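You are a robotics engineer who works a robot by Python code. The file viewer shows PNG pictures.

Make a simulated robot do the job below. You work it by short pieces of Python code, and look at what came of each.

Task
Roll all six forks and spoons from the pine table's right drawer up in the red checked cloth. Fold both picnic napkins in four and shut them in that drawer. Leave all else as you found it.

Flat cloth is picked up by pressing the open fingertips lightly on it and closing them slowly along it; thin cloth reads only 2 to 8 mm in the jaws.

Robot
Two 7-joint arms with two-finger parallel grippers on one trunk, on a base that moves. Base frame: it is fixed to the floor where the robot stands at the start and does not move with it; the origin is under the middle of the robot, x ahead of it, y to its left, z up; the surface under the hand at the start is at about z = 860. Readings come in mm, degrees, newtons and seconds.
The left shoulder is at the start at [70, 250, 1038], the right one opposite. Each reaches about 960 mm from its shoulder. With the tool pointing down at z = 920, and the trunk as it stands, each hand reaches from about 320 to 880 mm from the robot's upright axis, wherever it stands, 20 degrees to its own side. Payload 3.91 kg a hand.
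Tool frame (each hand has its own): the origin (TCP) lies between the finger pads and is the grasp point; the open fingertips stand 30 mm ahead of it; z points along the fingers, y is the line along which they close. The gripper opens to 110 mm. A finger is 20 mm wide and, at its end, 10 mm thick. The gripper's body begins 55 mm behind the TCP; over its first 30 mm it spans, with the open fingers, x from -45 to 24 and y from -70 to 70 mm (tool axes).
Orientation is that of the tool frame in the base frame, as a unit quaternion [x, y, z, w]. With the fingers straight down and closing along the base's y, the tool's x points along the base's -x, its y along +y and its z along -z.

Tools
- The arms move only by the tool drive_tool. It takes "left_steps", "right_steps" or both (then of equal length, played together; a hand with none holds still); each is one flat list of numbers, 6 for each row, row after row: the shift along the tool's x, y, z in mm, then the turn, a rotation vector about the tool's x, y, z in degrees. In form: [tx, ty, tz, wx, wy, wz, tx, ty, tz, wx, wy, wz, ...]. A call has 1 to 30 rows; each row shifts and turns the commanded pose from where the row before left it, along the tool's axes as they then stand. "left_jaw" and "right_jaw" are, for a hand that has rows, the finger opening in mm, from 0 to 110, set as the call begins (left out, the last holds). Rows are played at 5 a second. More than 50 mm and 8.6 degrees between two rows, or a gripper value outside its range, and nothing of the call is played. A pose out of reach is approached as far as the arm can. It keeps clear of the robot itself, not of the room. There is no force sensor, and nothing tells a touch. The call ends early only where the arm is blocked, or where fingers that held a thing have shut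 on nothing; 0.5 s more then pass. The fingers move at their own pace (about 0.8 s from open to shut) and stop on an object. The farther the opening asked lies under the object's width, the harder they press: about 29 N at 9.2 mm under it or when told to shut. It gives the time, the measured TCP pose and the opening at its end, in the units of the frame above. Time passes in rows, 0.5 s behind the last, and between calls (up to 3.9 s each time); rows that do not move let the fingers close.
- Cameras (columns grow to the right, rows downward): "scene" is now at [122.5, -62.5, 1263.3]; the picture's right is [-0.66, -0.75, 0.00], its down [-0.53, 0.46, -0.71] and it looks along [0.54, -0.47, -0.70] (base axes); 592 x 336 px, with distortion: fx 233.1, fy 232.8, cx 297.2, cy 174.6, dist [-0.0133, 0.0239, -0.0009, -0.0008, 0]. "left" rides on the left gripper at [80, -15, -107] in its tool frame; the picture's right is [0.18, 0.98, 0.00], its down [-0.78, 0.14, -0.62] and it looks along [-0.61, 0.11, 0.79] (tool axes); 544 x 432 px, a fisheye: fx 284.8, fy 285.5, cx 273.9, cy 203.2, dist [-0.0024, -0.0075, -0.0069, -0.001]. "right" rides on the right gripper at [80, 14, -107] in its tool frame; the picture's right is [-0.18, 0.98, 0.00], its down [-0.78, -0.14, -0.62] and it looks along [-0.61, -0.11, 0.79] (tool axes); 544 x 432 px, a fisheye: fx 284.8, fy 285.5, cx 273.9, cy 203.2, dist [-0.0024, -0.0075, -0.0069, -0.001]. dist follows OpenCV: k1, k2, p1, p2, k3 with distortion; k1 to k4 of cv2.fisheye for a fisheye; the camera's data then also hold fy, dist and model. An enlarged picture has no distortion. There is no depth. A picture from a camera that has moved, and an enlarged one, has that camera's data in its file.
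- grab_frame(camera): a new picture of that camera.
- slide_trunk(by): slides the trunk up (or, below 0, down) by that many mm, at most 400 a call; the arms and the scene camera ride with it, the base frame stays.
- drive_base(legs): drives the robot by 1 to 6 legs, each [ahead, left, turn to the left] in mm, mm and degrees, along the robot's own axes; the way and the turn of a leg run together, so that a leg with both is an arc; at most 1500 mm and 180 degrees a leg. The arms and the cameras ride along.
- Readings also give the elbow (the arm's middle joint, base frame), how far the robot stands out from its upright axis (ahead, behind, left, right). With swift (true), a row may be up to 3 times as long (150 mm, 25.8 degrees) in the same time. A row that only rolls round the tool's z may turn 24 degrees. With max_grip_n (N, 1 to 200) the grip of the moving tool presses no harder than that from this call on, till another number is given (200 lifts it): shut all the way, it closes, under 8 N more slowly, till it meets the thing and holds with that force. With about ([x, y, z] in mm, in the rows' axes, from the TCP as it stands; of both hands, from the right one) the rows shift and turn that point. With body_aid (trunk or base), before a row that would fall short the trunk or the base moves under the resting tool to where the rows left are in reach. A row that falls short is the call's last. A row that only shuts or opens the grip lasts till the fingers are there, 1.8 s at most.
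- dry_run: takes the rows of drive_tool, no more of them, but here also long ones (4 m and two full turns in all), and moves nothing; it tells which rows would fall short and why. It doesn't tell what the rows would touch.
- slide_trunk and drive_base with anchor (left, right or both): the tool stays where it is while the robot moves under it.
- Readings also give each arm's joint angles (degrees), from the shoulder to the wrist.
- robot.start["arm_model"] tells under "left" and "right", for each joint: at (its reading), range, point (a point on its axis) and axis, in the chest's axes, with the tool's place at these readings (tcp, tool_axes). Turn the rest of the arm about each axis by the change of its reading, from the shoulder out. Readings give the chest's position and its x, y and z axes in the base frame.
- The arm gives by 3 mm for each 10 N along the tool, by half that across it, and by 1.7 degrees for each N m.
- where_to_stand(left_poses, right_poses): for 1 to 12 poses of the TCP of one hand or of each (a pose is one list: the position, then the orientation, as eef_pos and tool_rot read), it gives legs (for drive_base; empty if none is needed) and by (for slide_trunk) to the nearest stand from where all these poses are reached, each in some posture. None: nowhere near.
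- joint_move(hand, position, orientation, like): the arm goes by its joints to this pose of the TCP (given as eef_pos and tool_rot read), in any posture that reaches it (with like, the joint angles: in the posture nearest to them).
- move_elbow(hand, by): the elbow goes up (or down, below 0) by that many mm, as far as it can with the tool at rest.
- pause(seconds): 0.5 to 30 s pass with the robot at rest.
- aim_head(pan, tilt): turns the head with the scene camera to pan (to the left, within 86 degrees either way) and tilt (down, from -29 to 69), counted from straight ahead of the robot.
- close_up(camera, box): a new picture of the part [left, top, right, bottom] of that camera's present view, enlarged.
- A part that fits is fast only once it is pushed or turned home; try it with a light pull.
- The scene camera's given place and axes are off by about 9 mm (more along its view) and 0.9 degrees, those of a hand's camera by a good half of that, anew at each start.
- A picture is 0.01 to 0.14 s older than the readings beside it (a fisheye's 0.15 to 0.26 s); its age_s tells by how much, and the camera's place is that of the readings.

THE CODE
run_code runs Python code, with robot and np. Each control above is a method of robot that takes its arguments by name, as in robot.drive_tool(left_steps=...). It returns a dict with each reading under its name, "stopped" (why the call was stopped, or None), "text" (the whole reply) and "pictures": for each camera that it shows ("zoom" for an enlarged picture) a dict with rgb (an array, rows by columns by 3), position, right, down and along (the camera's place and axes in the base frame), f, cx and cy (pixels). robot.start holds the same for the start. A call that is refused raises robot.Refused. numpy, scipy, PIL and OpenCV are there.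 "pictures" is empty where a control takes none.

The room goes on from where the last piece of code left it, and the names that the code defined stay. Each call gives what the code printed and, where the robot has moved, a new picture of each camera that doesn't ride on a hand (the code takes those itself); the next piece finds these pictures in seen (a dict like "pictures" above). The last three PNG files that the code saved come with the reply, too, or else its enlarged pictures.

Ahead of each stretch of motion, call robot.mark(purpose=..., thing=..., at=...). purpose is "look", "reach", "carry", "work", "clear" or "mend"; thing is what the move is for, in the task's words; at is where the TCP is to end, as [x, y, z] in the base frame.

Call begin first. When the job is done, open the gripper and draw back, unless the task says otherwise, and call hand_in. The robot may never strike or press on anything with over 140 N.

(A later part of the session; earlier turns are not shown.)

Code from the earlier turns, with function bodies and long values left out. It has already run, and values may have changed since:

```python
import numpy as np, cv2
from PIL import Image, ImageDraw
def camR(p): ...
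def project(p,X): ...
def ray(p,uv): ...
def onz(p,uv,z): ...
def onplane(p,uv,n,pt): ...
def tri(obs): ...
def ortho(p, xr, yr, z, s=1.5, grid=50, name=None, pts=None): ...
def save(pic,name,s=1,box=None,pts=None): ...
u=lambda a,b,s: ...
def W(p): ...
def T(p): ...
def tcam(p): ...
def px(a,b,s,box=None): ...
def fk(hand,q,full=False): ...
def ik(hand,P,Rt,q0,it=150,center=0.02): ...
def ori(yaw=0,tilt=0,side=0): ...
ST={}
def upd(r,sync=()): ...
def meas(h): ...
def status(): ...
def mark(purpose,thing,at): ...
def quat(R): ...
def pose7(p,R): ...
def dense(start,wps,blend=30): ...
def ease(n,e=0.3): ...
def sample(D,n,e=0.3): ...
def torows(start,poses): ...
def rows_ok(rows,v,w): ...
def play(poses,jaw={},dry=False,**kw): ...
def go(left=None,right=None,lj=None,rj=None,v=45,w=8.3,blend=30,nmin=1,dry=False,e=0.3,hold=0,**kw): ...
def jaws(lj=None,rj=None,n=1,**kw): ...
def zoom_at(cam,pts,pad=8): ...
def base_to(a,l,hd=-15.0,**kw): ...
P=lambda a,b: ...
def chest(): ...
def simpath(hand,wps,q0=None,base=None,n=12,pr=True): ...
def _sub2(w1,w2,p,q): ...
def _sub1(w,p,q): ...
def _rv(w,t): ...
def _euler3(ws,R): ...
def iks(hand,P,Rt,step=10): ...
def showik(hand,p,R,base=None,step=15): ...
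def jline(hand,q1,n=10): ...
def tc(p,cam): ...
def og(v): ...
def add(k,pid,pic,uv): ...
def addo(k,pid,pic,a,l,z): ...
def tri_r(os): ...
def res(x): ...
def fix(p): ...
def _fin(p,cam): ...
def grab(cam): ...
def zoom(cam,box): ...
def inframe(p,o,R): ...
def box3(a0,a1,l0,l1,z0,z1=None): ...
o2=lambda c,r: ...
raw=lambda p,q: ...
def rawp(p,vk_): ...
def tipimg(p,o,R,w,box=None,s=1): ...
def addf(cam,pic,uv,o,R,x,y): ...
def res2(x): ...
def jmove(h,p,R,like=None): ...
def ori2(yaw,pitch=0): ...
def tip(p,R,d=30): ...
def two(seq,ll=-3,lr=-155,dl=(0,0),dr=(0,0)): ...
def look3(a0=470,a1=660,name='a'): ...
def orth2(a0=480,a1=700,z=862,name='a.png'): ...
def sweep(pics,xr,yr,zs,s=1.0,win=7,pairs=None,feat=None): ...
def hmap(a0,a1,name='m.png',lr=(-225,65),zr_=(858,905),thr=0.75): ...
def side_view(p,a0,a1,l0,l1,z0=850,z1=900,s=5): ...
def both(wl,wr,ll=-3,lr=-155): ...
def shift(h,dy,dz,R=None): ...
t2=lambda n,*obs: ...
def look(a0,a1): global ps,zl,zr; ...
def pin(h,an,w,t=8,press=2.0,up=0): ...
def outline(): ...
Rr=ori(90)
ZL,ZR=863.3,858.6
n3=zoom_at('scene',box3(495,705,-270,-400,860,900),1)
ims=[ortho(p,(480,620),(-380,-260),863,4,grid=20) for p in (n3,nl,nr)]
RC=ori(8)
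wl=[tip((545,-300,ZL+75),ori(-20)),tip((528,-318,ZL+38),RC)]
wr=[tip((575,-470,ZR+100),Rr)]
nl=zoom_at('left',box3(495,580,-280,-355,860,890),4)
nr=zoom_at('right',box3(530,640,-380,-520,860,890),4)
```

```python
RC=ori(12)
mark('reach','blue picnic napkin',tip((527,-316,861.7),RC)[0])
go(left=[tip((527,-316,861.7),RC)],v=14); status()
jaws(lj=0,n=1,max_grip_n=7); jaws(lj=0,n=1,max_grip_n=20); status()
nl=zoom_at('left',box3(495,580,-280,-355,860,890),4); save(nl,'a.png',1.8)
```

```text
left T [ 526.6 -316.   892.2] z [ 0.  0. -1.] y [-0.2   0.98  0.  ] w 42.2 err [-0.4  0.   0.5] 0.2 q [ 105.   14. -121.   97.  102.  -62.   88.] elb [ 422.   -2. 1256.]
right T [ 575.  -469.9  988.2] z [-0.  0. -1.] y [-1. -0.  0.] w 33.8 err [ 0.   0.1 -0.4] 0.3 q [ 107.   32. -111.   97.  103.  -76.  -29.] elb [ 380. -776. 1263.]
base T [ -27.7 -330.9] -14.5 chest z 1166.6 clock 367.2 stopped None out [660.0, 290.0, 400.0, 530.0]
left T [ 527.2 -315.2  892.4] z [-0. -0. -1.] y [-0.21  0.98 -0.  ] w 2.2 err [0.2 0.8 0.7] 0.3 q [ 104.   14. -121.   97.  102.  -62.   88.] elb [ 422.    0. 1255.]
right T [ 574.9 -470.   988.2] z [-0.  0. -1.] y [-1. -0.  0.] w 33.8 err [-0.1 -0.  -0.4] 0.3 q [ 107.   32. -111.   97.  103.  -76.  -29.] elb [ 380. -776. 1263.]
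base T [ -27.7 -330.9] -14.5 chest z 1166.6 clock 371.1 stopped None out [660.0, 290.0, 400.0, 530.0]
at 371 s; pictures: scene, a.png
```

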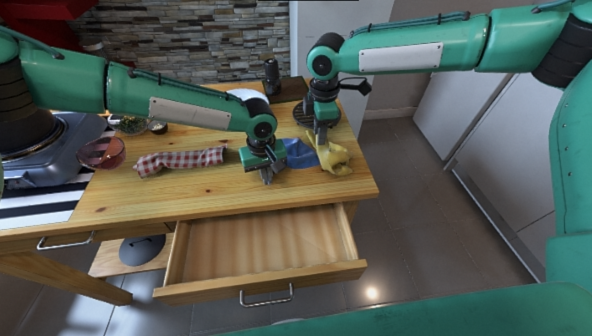

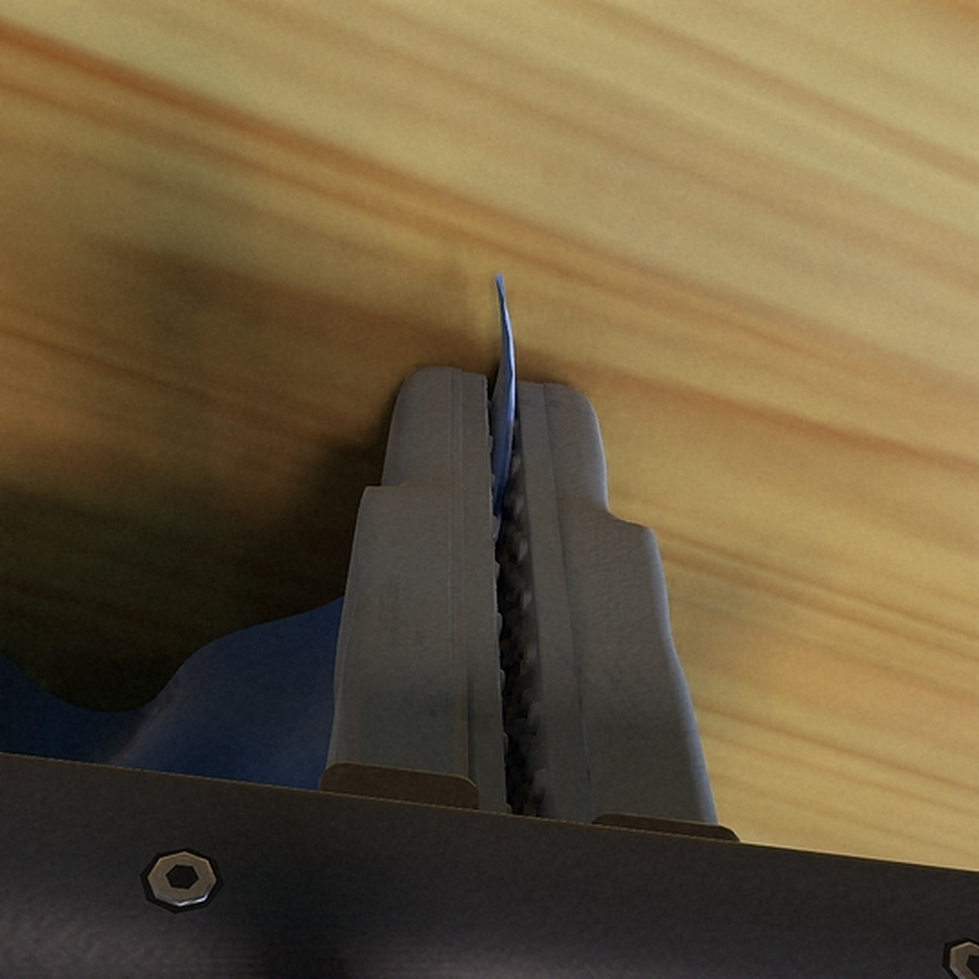

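```python
RC2=ori(-55)
wl=[tip((518,-290,ZL+10),ori(-8)),tip((508,-200,ZL+8),RC2)]
wr=[tip((570,-450,ZR+85),Rr)]
mark('work','blue picnic napkin',wl[-1][0])
go(left=wl,right=wr,v=22,w=8); status()
n3=zoom_at('scene',box3(480,720,-190,-520,860,900),1); save(n3,'a.png',2.2)
nr=zoom_at('right',box3(510,640,-340,-500,860,890),4); save(nr,'b.png',1.8)
```

```text
left T [ 508.2 -199.4  901. ] z [-0. -0. -1.] y [ 0.82  0.58 -0.  ] w 2.2 err [ 0.2  0.6 -0.3] 0.2 q [ 106.   31. -122.  108.   97.  -64.   17.] elb [ 380.  111. 1255.]
right T [ 569.8 -450.3  974.2] z [ 0.  0. -1.] y [-1. -0.  0.] w 33.8 err [-0.2 -0.3  0.6] 0.2 q [ 106.   30. -111.   98.  102.  -75.  -26.] elb [ 388. -764. 1256.]
base T [ -27.7 -330.9] -14.5 chest z 1166.3 clock 374.5 stopped None out [660.0, 290.0, 520.0, 520.0]
at 375 s; pictures: scene, a.png, b.png
```

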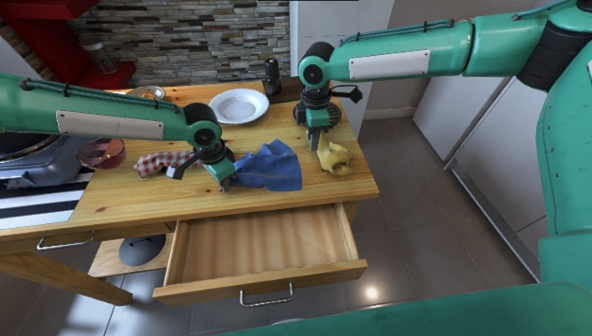

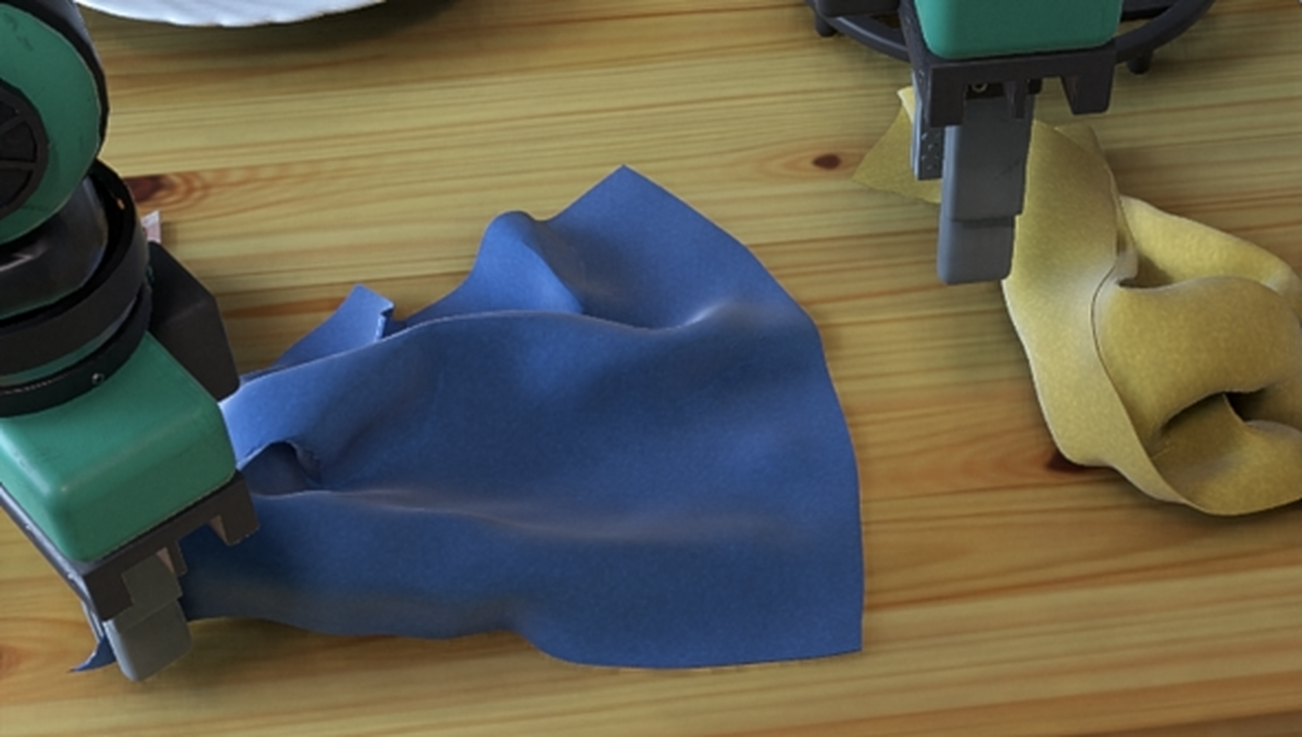

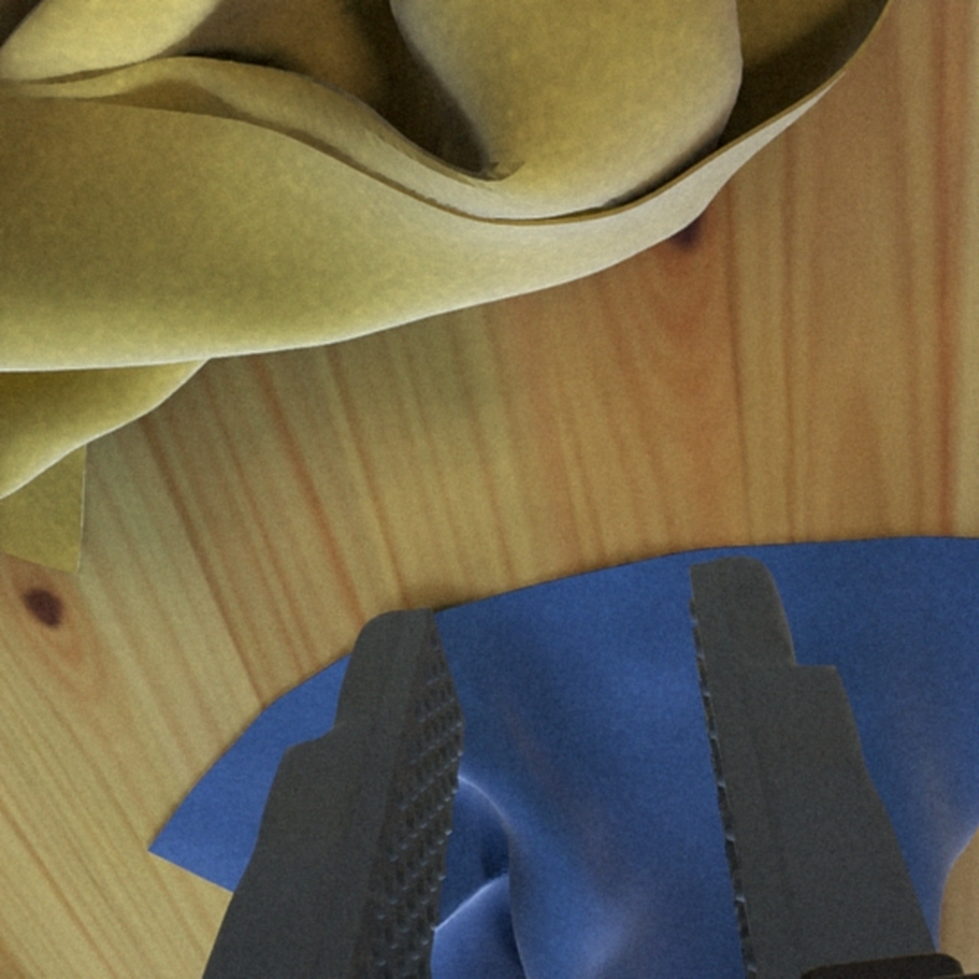

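```python
for nm,uv in (('B',(861,650)),('hem',(700,668)),('side',(860,540)),('A',(624,165)),('D',(358,286)),('Ctip',(70,671))): print(nm,onz(n3,px(*uv,2.2),861).round(1))
B=onz(n3,px(861,650,2.2),861)
RB=ori(45); g=B+np.array([17,17,0])
wr=[tip((g[0],g[1],ZR+35),RB)]
mark('reach','blue picnic napkin',wr[-1][0])
go(right=wr,rj=32); status()
nr=zoom_at('right',box3(B[0]-15,B[0]+70,B[1]-15,B[1]+70,860,870),4)
Image.fromarray(ortho(nr,(470,570),(-460,-360),861,7,grid=10)).save('c.png')
```

```text
B [ 481.8 -409.3  861. ]
hem [ 481.3 -361.4  861. ]
side [ 523.2 -415.   861. ]
A [ 704.7 -355.5  861. ]
D [ 654.7 -261.1  861. ]
Ctip [ 503.8 -177.7  861. ]
left T [ 508.4 -199.   901.1] z [-0. -0. -1.] y [ 0.82  0.58 -0.  ] w 2.2 err [ 0.4  1.  -0.2] 0.3 q [ 106.   31. -122.  108.   97.  -64.   17.] elb [ 380.  111. 1255.]
right T [ 498.2 -392.   923.8] z [ 0.  0. -1.] y [-0.71  0.71 -0.  ] w 33.8 err [-0.5  0.3  0.2] 0.3 q [ 105.   24. -116.  107.   98.  -68.   34.] elb [ 407. -725. 1254.]
base T [ -27.7 -330.9] -14.5 chest z 1166.2 clock 376.3 stopped None out [600.0, 290.0, 520.0, 470.0]
at 376 s; pictures: scene, c.png
```

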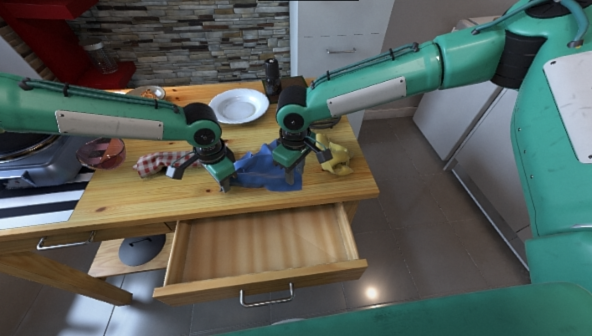

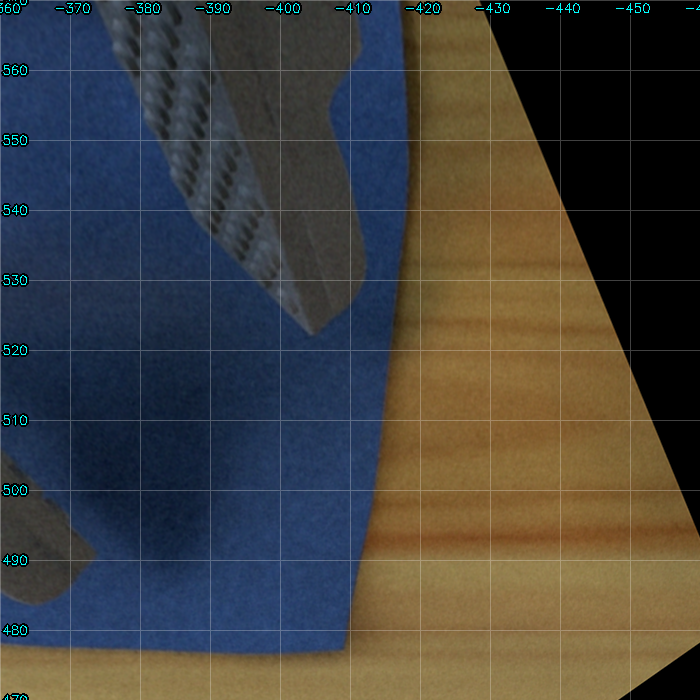

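```python
RB=ori(42)
mark('reach','blue picnic napkin',tip((497,-393,857.4),RB)[0])
go(right=[tip((497,-393,857.4),RB)],v=13); status()
jaws(rj=0,n=1,max_grip_n=7); jaws(rj=0,n=1,max_grip_n=20); status()
nr=zoom_at('right',box3(B[0]-15,B[0]+70,B[1]-15,B[1]+70,860,870),4); save(nr,'a.png',1.8)
n3=zoom_at('scene',box3(470,720,-170,-450,860,900),1); save(n3,'b.png',2.2)
```

```text
left T [ 508.2 -198.9  901.2] z [-0. -0. -1.] y [ 0.82  0.58 -0.  ] w 2.2 err [ 0.2  1.1 -0.1] 0.3 q [ 106.   31. -122.  108.   97.  -64.   17.] elb [ 380.  111. 1255.]
right T [ 497.1 -392.4  889.1] z [-0.  0. -1.] y [-0.67  0.75  0.  ] w 29.8 err [0.1 0.6 1.7] 0.2 q [ 102.   23. -118.  106.   95.  -65.   38.] elb [ 412. -719. 1237.]
base T [ -27.7 -330.9] -14.5 chest z 1166.5 clock 377.7 stopped None out [600.0, 290.0, 520.0, 470.0]
left T [ 508.2 -199.   901.2] z [-0. -0. -1.] y [ 0.82  0.58 -0.  ] w 2.2 err [ 0.2  1.  -0.1] 0.3 q [ 106.   31. -122.  108.   97.  -64.   17.] elb [ 380.  111. 1255.]
right T [ 496.9 -392.7  889.2] z [ 0.01  0.   -1.  ] y [-0.67  0.74 -0.  ] w 0.0 err [-0.1  0.3  1.8] 0.4 q [ 102.   23. -118.  106.   95.  -65.   38.] elb [ 412. -720. 1237.]
base T [ -27.7 -330.9] -14.5 chest z 1166.5 clock 380.2 stopped None out [600.0, 290.0, 520.0, 470.0]
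at 380 s; pictures: scene, a.png, b.png
```

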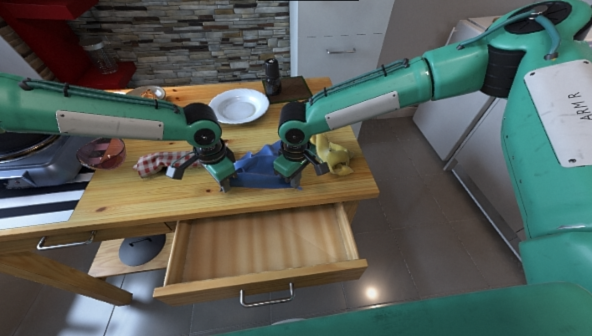

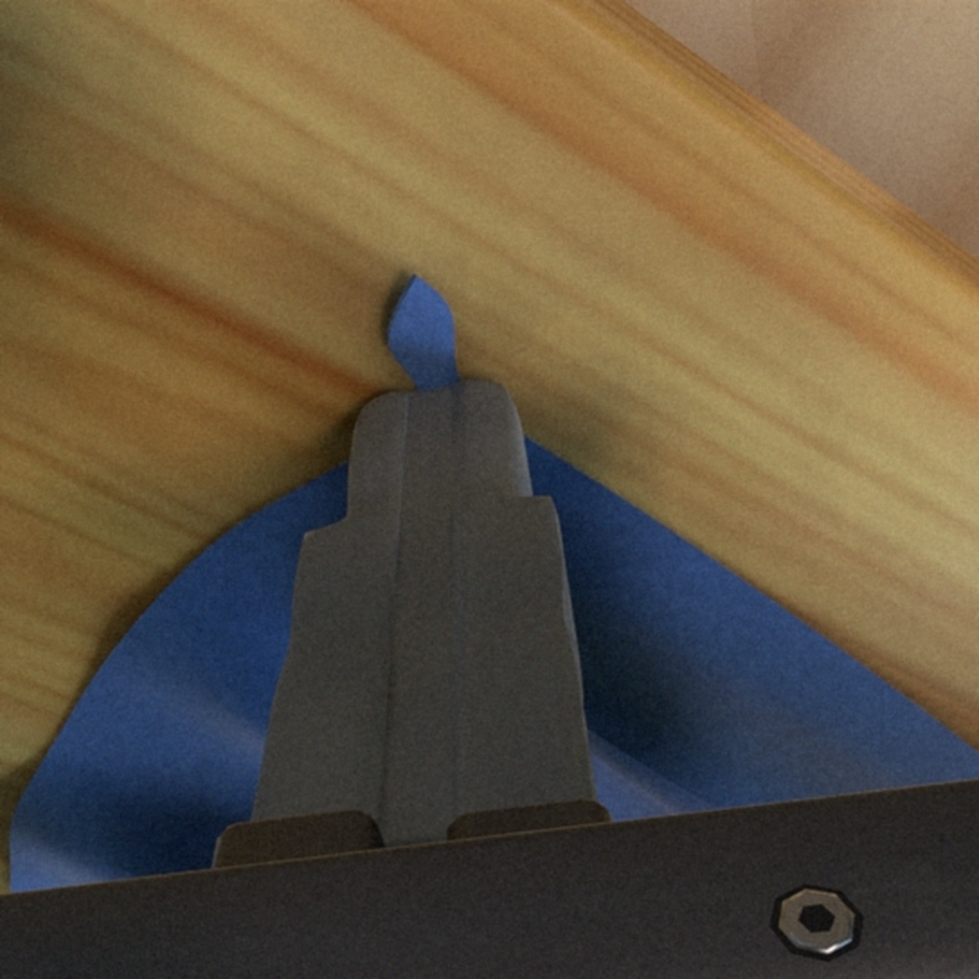

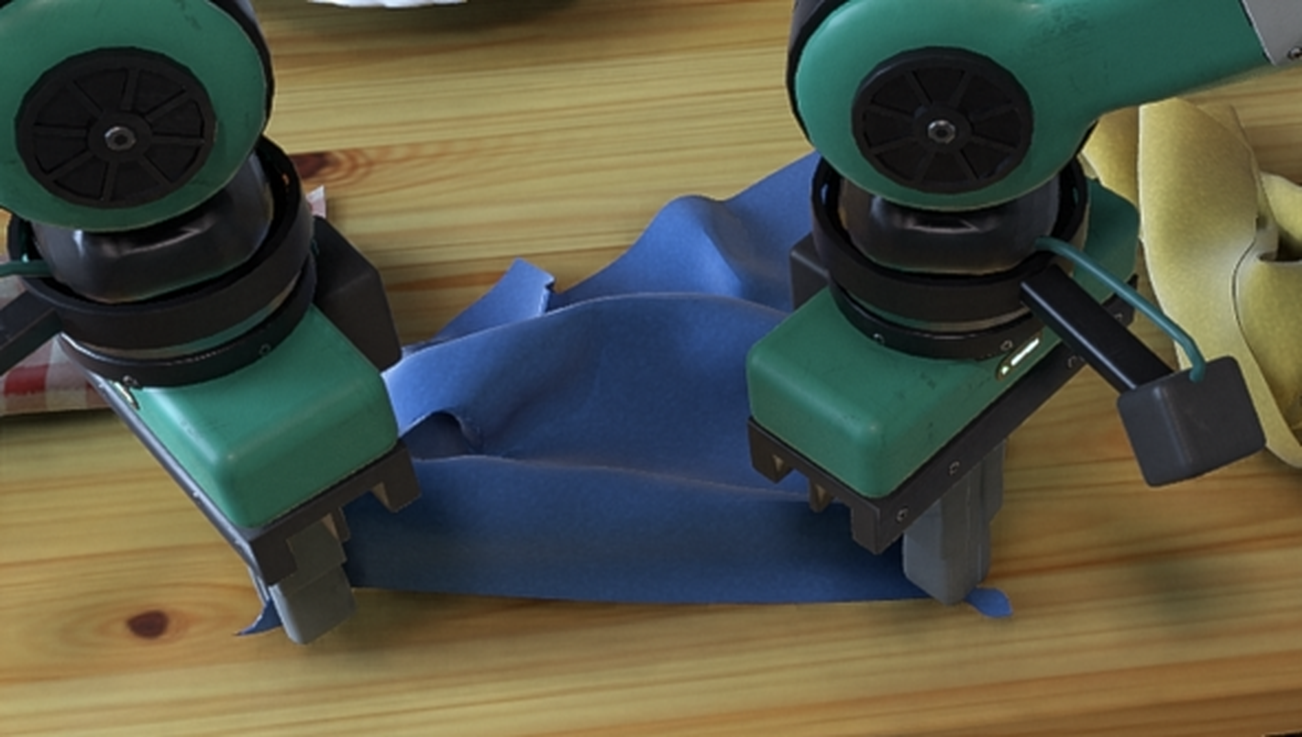

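```python
RA=ori(-48); RB=ori(48)
def two(a,h,lc,d,tl=0,ya=48,da=0):
    return tip((a+da,lc+d/2,ZL+h),ori(-ya,tl)),tip((a,lc-d/2,ZR+h),ori(ya,tl))
def pair(L):
    w=[two(*x) for x in L]; return dict(left=[x[0] for x in w],right=[x[1] for x in w])
w=pair([(515,70,-300,196)])
mark('work','blue picnic napkin',w['right'][-1][0])
go(**w,v=20); status()
n3=zoom_at('scene',box3(470,720,-170,-450,860,930),1); save(n3,'b.png',2.2)
nr=zoom_at('right',box3(490,560,-340,-420,900,950),4); save(nr,'a.png',1.8)
```

```text
left T [ 514.9 -201.4  963.4] z [-0.  0. -1.] y [0.74 0.67 0.  ] w 2.2 err [-0.1  0.6  0.1] 0.2 q [ 111.   32. -118.  108.  103.  -69.   21.] elb [ 369.  116. 1284.]
right T [ 514.8 -398.3  959.3] z [-0.  0. -1.] y [-0.74  0.67  0.  ] w 0.0 err [-0.2 -0.3  0.7] 0.2 q [ 108.   25. -114.  105.  102.  -71.   27.] elb [ 400. -731. 1270.]
base T [ -27.7 -330.9] -14.5 chest z 1165.9 clock 381.6 stopped None out [600.0, 290.0, 520.0, 480.0]
at 382 s; pictures: scene, b.png, a.png
```

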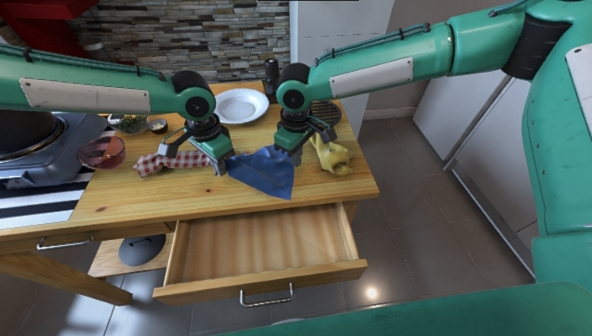

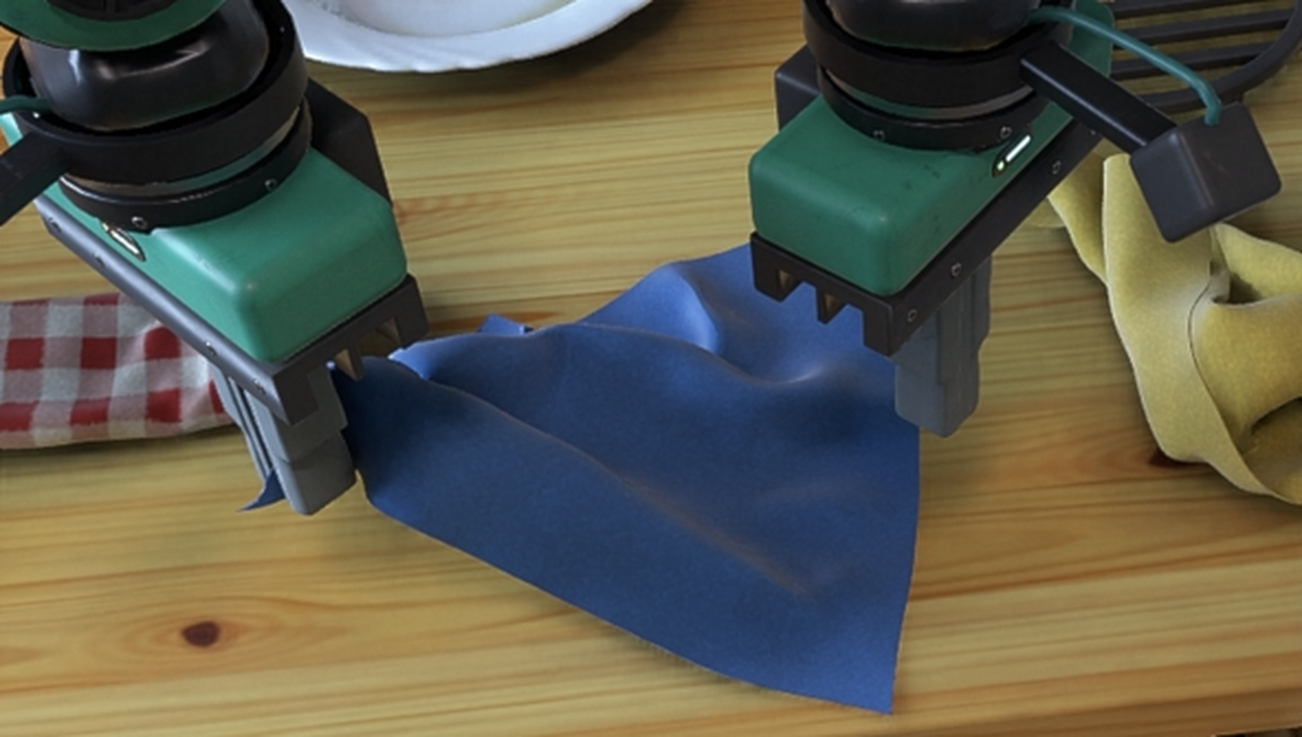

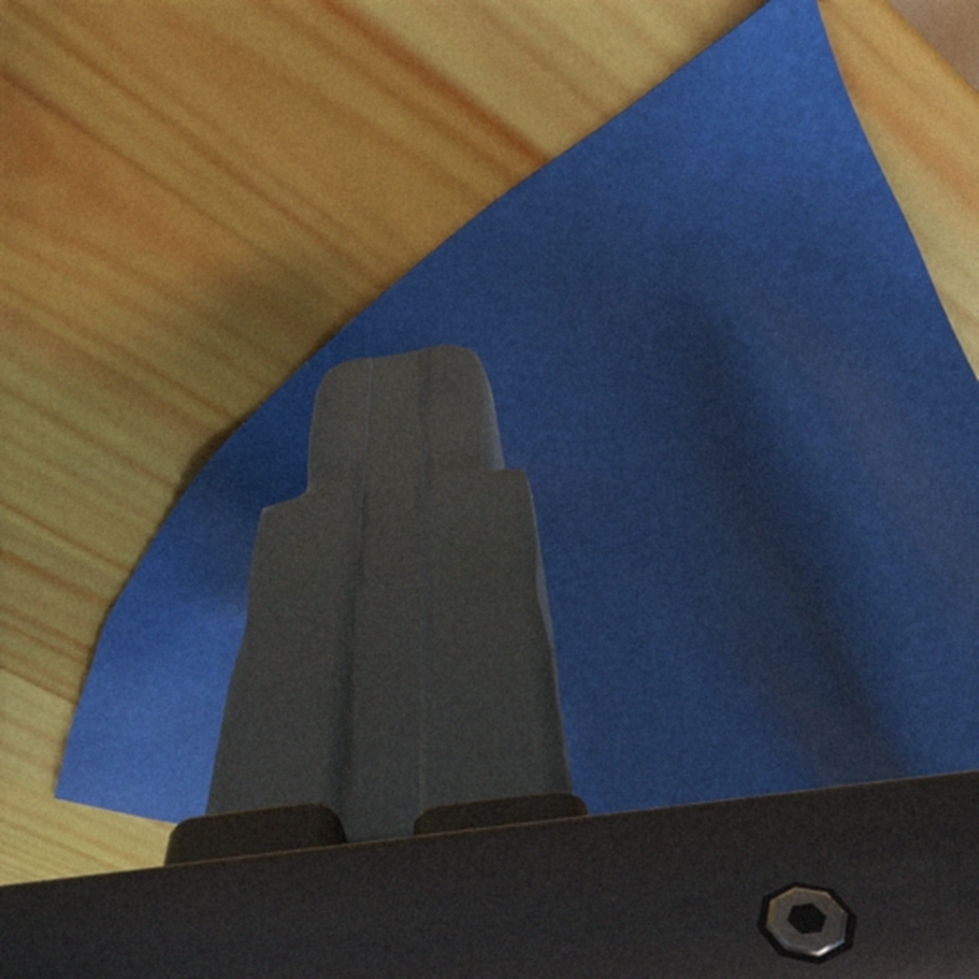

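```python
for nm,uv in (('B',(892,714)),('hem',(780,690)),('hem2',(700,660)),('side',(907,600))): print(nm,onz(n3,px(*uv,2.2),861).round(1))
pr_=zoom_at('right',box3(440,530,-300,-420,860,870),4)
Image.fromarray(np.hstack([ortho(p,(430,550),(-420,-300),861,5,grid=10) for p in (pr_,n3)])).save('c.png')
```

```text
B [ 450.5 -374.6  861. ]
hem [ 464.4 -339.5  861. ]
hem2 [ 479.6 -314.3  861. ]
side [ 495.4 -384.8  861. ]
at 382 s; pictures: c.png
```

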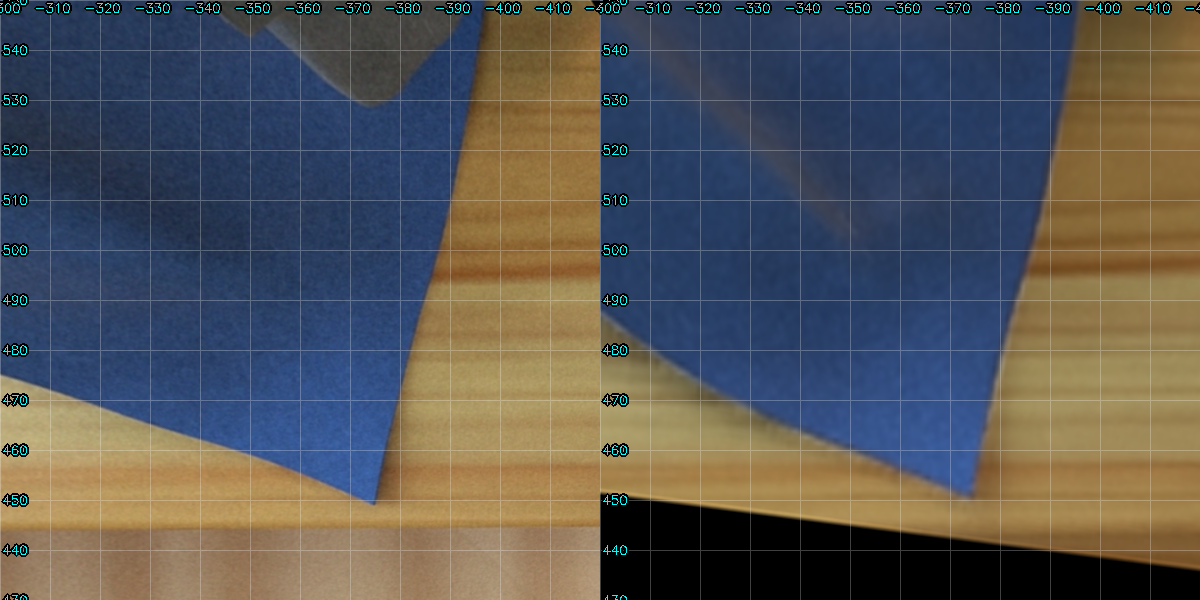

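```python
RB=ori(74)
mark('mend','blue picnic napkin',tip((477,-369.5,857.3),RB)[0])
go(right=[tip((480,-372,ZR+25),RB),tip((477,-369.5,857.3),RB)],rj=39,v=18,w=8,blend=15,max_grip_n=200); status()
jaws(rj=0,n=1,max_grip_n=7); print(ST['right_width'])
nr=zoom_at('right',box3(440,520,-330,-400,860,880),4); save(nr,'a.png',1.8)
n3=zoom_at('scene',box3(440,720,-170,-450,860,900),1); save(n3,'b.png',2.2)
```

```text
left T [ 514.7 -201.   963.3] z [-0.  0. -1.] y [0.74 0.67 0.  ] w 2.2 err [-0.3  1.   0. ] 0.2 q [ 111.   32. -118.  108.  103.  -69.   21.] elb [ 369.  116. 1284.]
right T [ 476.8 -368.8  889.2] z [ 0. -0. -1.] y [-0.96  0.27 -0.  ] w 38.7 err [-0.2  0.7  1.9] 0.3 q [ 101.   21. -116.  108.   94.  -66.   10.] elb [ 419. -703. 1233.]
base T [ -27.7 -330.9] -14.5 chest z 1166.7 clock 383.8 stopped None out [600.0, 290.0, 520.0, 450.0]
2.2
at 387 s; pictures: scene, a.png, b.png
```

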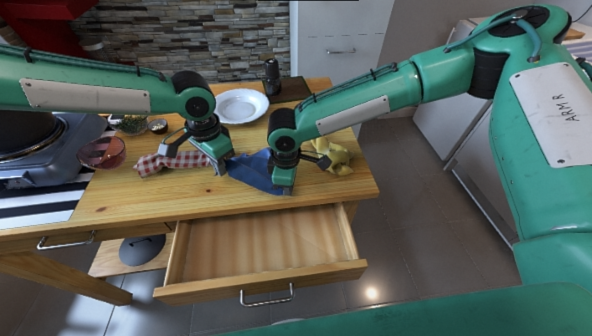

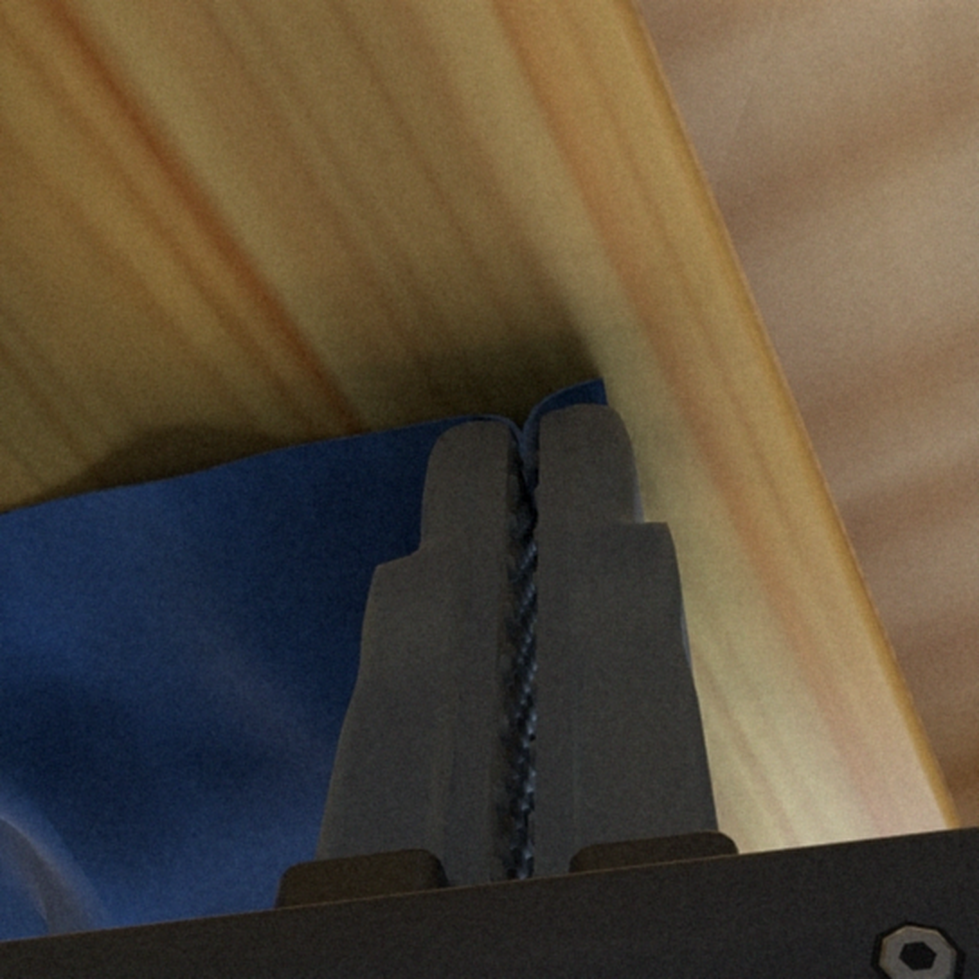

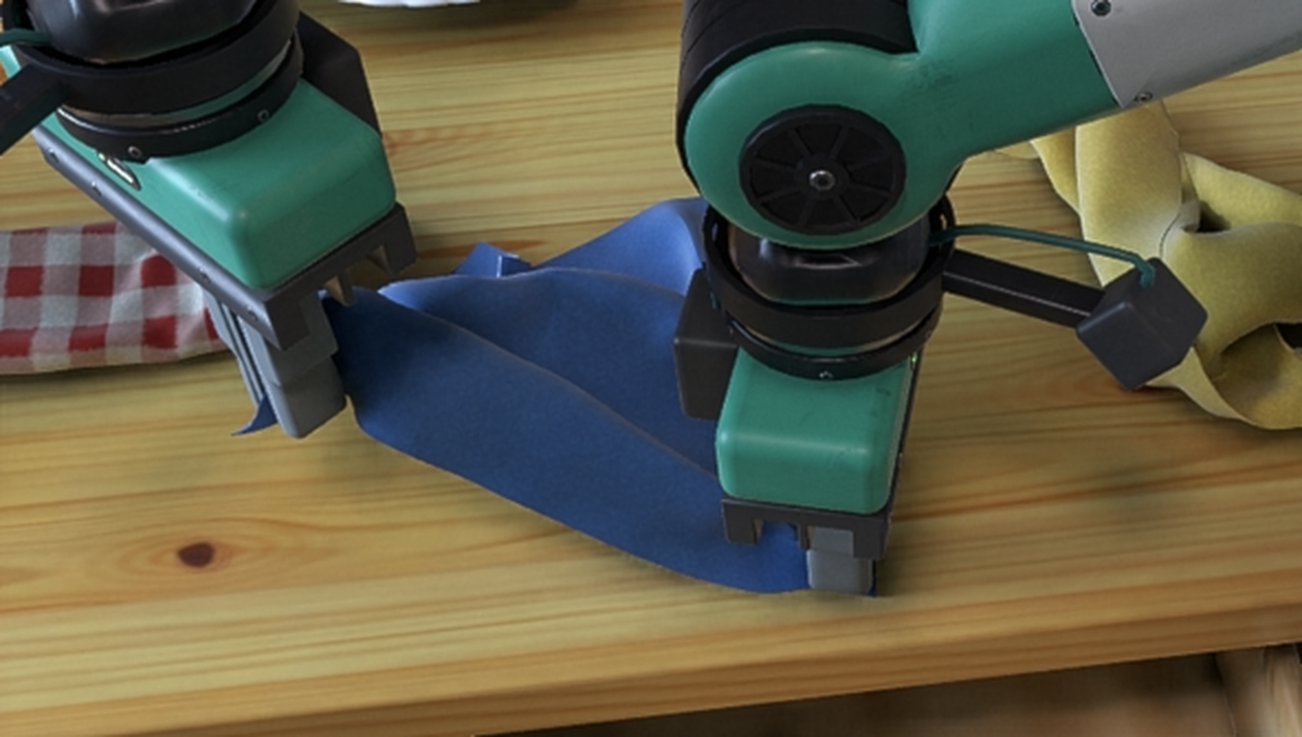

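```python
def two(a,h,lc,d,tl=0,yl=-52,yr=88,da=0,dh=0):
    return tip((a+da,lc+d/2,ZL+h+dh),ori(yl,tl)),tip((a,lc-d/2,ZR+h),ori(yr,tl))
wl=[two(520,110,-300,196)[0],two(530,245,-305,202)[0]]
wr=[tip((490,-380,ZR+50),ori(80)),two(520,120,-300,196)[1],two(530,245,-305,202)[1]]
go(left=wl,right=wr,dry=True)
mark('work','blue picnic napkin',wr[-1][0])
go(left=wl,right=wr,rj=0,v=26,max_grip_n=20); status()
n3=zoom_at('scene',box3(500,600,-170,-450,860,1130),1); save(n3,'a.png',2.2)
save(grab('left'),'b.png',1.8); save(grab('right'),'c.png',1.8)
```

```text
DRY every row is in reach
left T [ 530.  -202.2 1138.6] z [-0. -0. -1.] y [ 0.79  0.62 -0.  ] w 2.2 err [-0.   1.8  0.3] 0.2 q [ 124.   32. -110.  100.  118.  -85.   10.] elb [ 335.  116. 1355.]
right T [ 529.6 -405.9 1134. ] z [-0.  0. -1.] y [-1.    0.04  0.  ] w 2.1 err [-0.4  0.1  0.4] 0.3 q [ 118.   27. -103.   98.  115.  -87.  -20.] elb [ 369. -743. 1336.]
base T [ -27.7 -330.9] -14.5 chest z 1167.0 clock 390.0 stopped None out [620.0, 290.0, 520.0, 490.0]
at 391 s; pictures: scene, a.png, b.png, c.png
```

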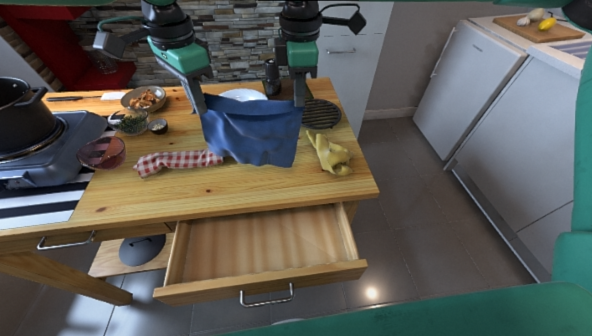

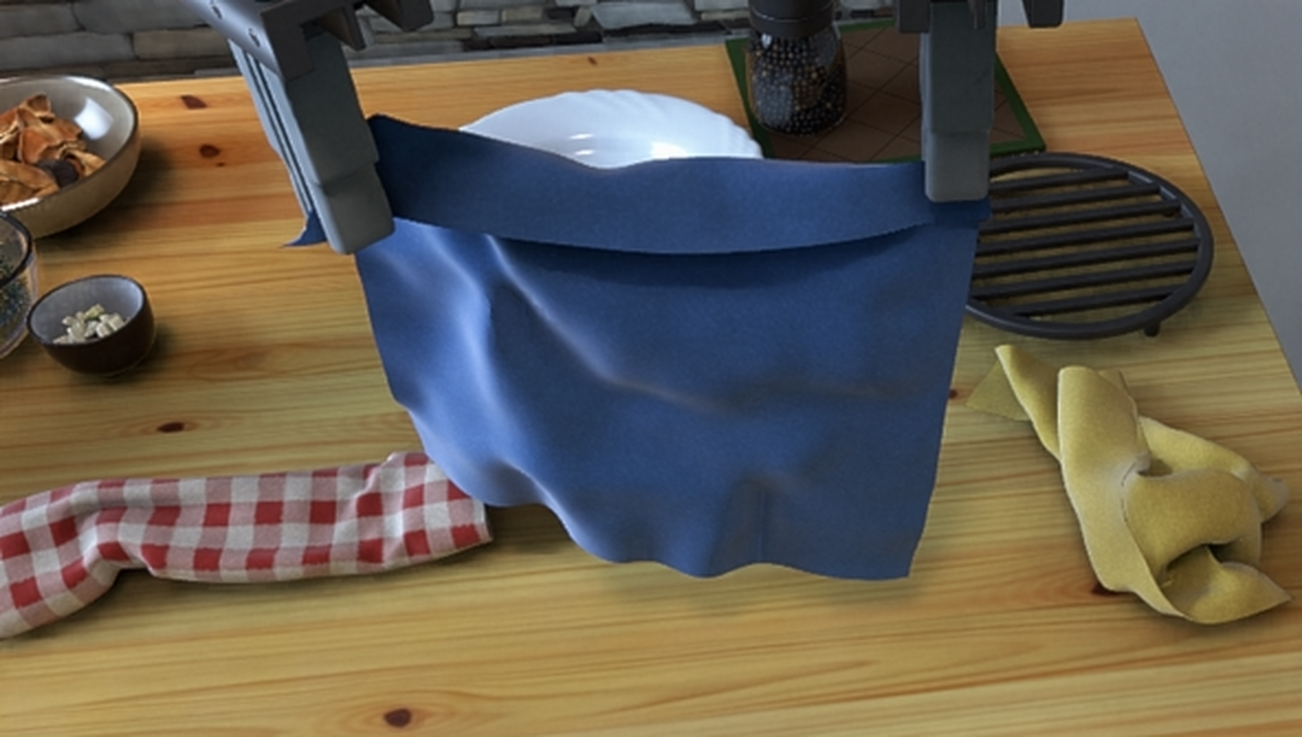

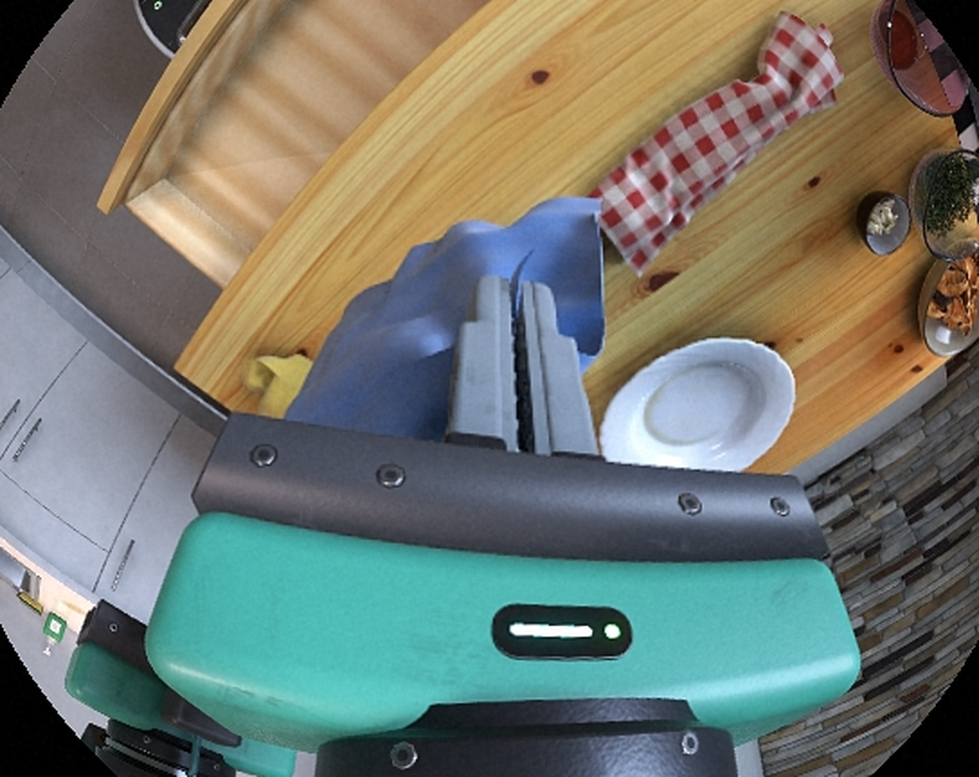

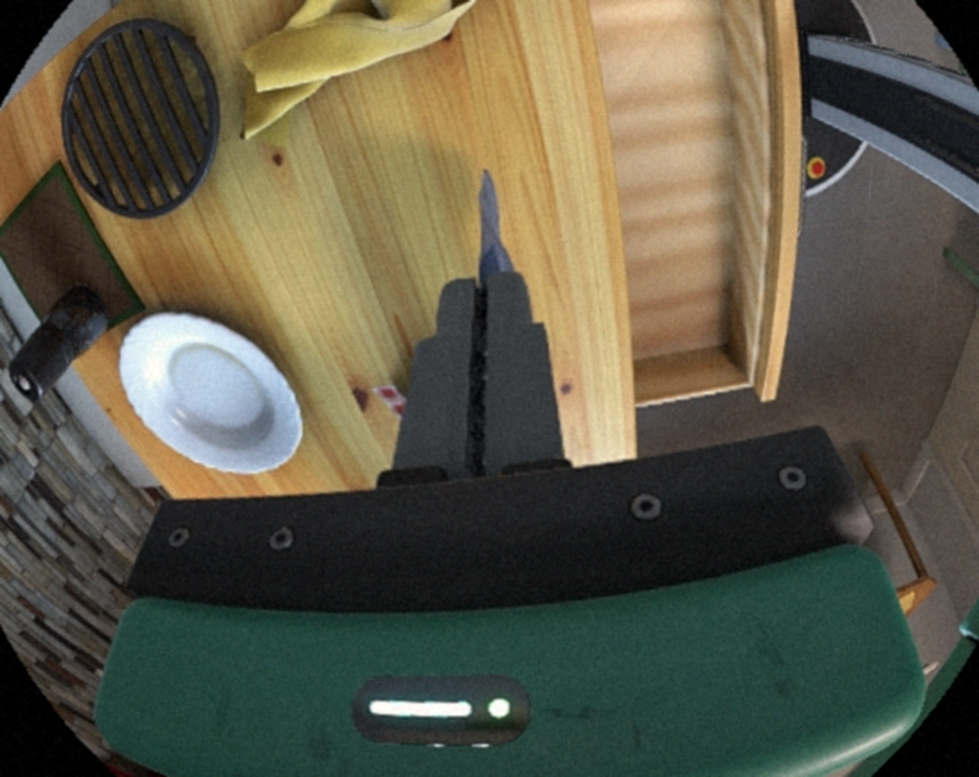

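```python
nl=zoom('left',[200,80,380,260]); save(nl,'a.png',2)
n4=zoom_at('scene',box3(520,600,-170,-320,880,1110),1); save(n4,'b.png',2.2)
```

```text
at 391 s; pictures: a.png, b.png
```

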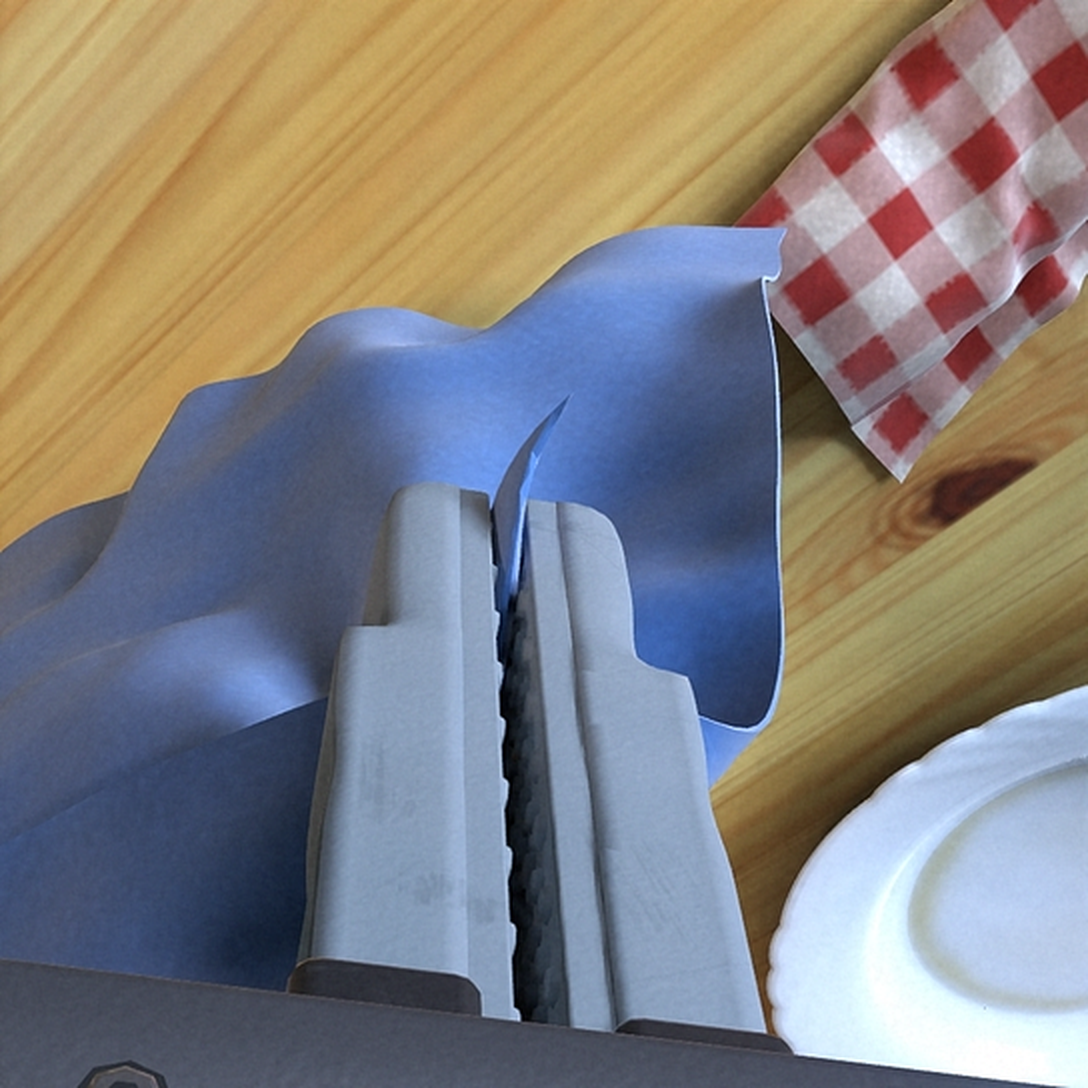

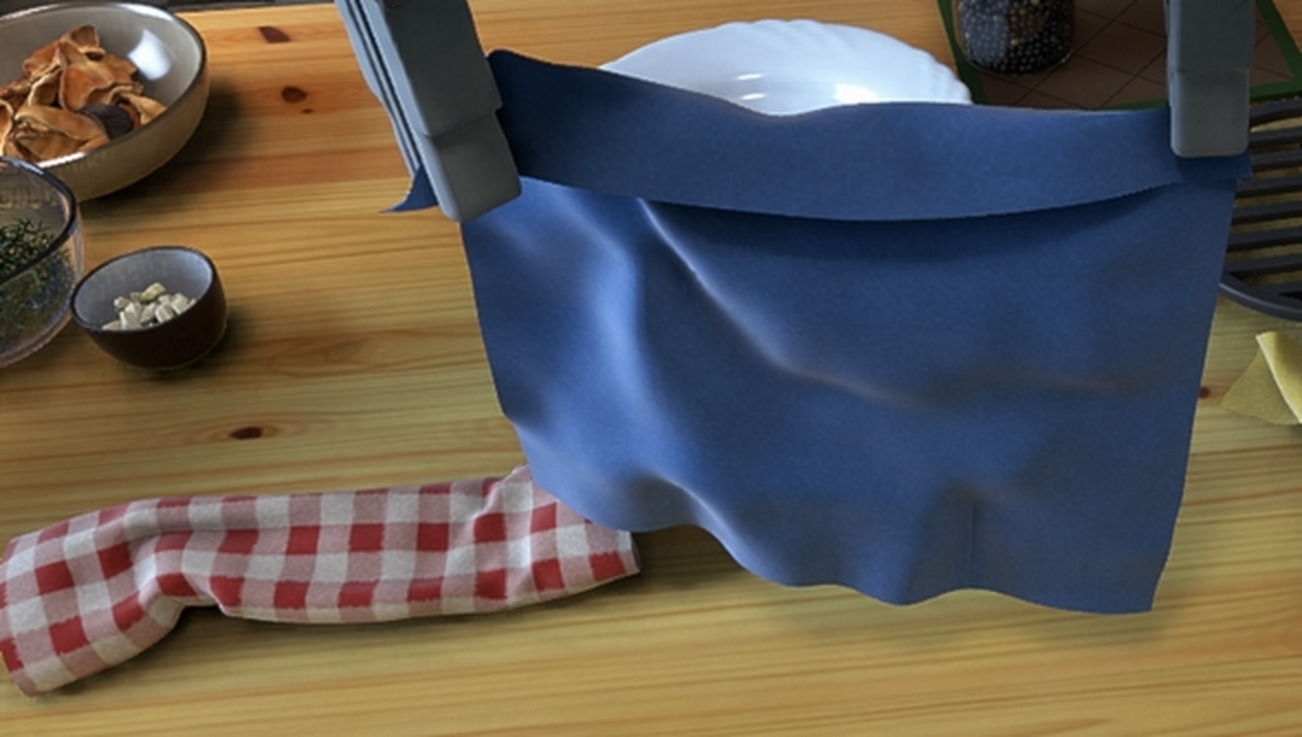

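```python
t2('D',(n4,(527,464),2.2),(nl,(784,229),2))
nr=zoom('right',[220,70,330,180]); save(nr,'a.png',1.5)
r_=grab('right')
t2('A',(n4,(1153,611),2.2),(r_,(486,170),1.8))
t2('Ctip',(n4,(383,211),2.2),(nl,(569,396),2))
t2('wave',(n4,(900,605),2.2),(nl,(192,390),2))
t2('wave2',(n4,(790,585),2.2),(nl,(375,308),2))
```

```text
D [ 582.3 -169.7  956.2] [0.6, 0.6]
A [ 536.5 -387.7  898.4] [0.5, 0.5]
Ctip [ 518.9 -182.8 1108.4] [0.4, 0.4]
wave [ 538.1 -296.   913.4] [0.6, 0.6]
wave2 [ 555.  -253.8  909.2] [1.7, 1.7]
at 391 s; pictures: a.png
```

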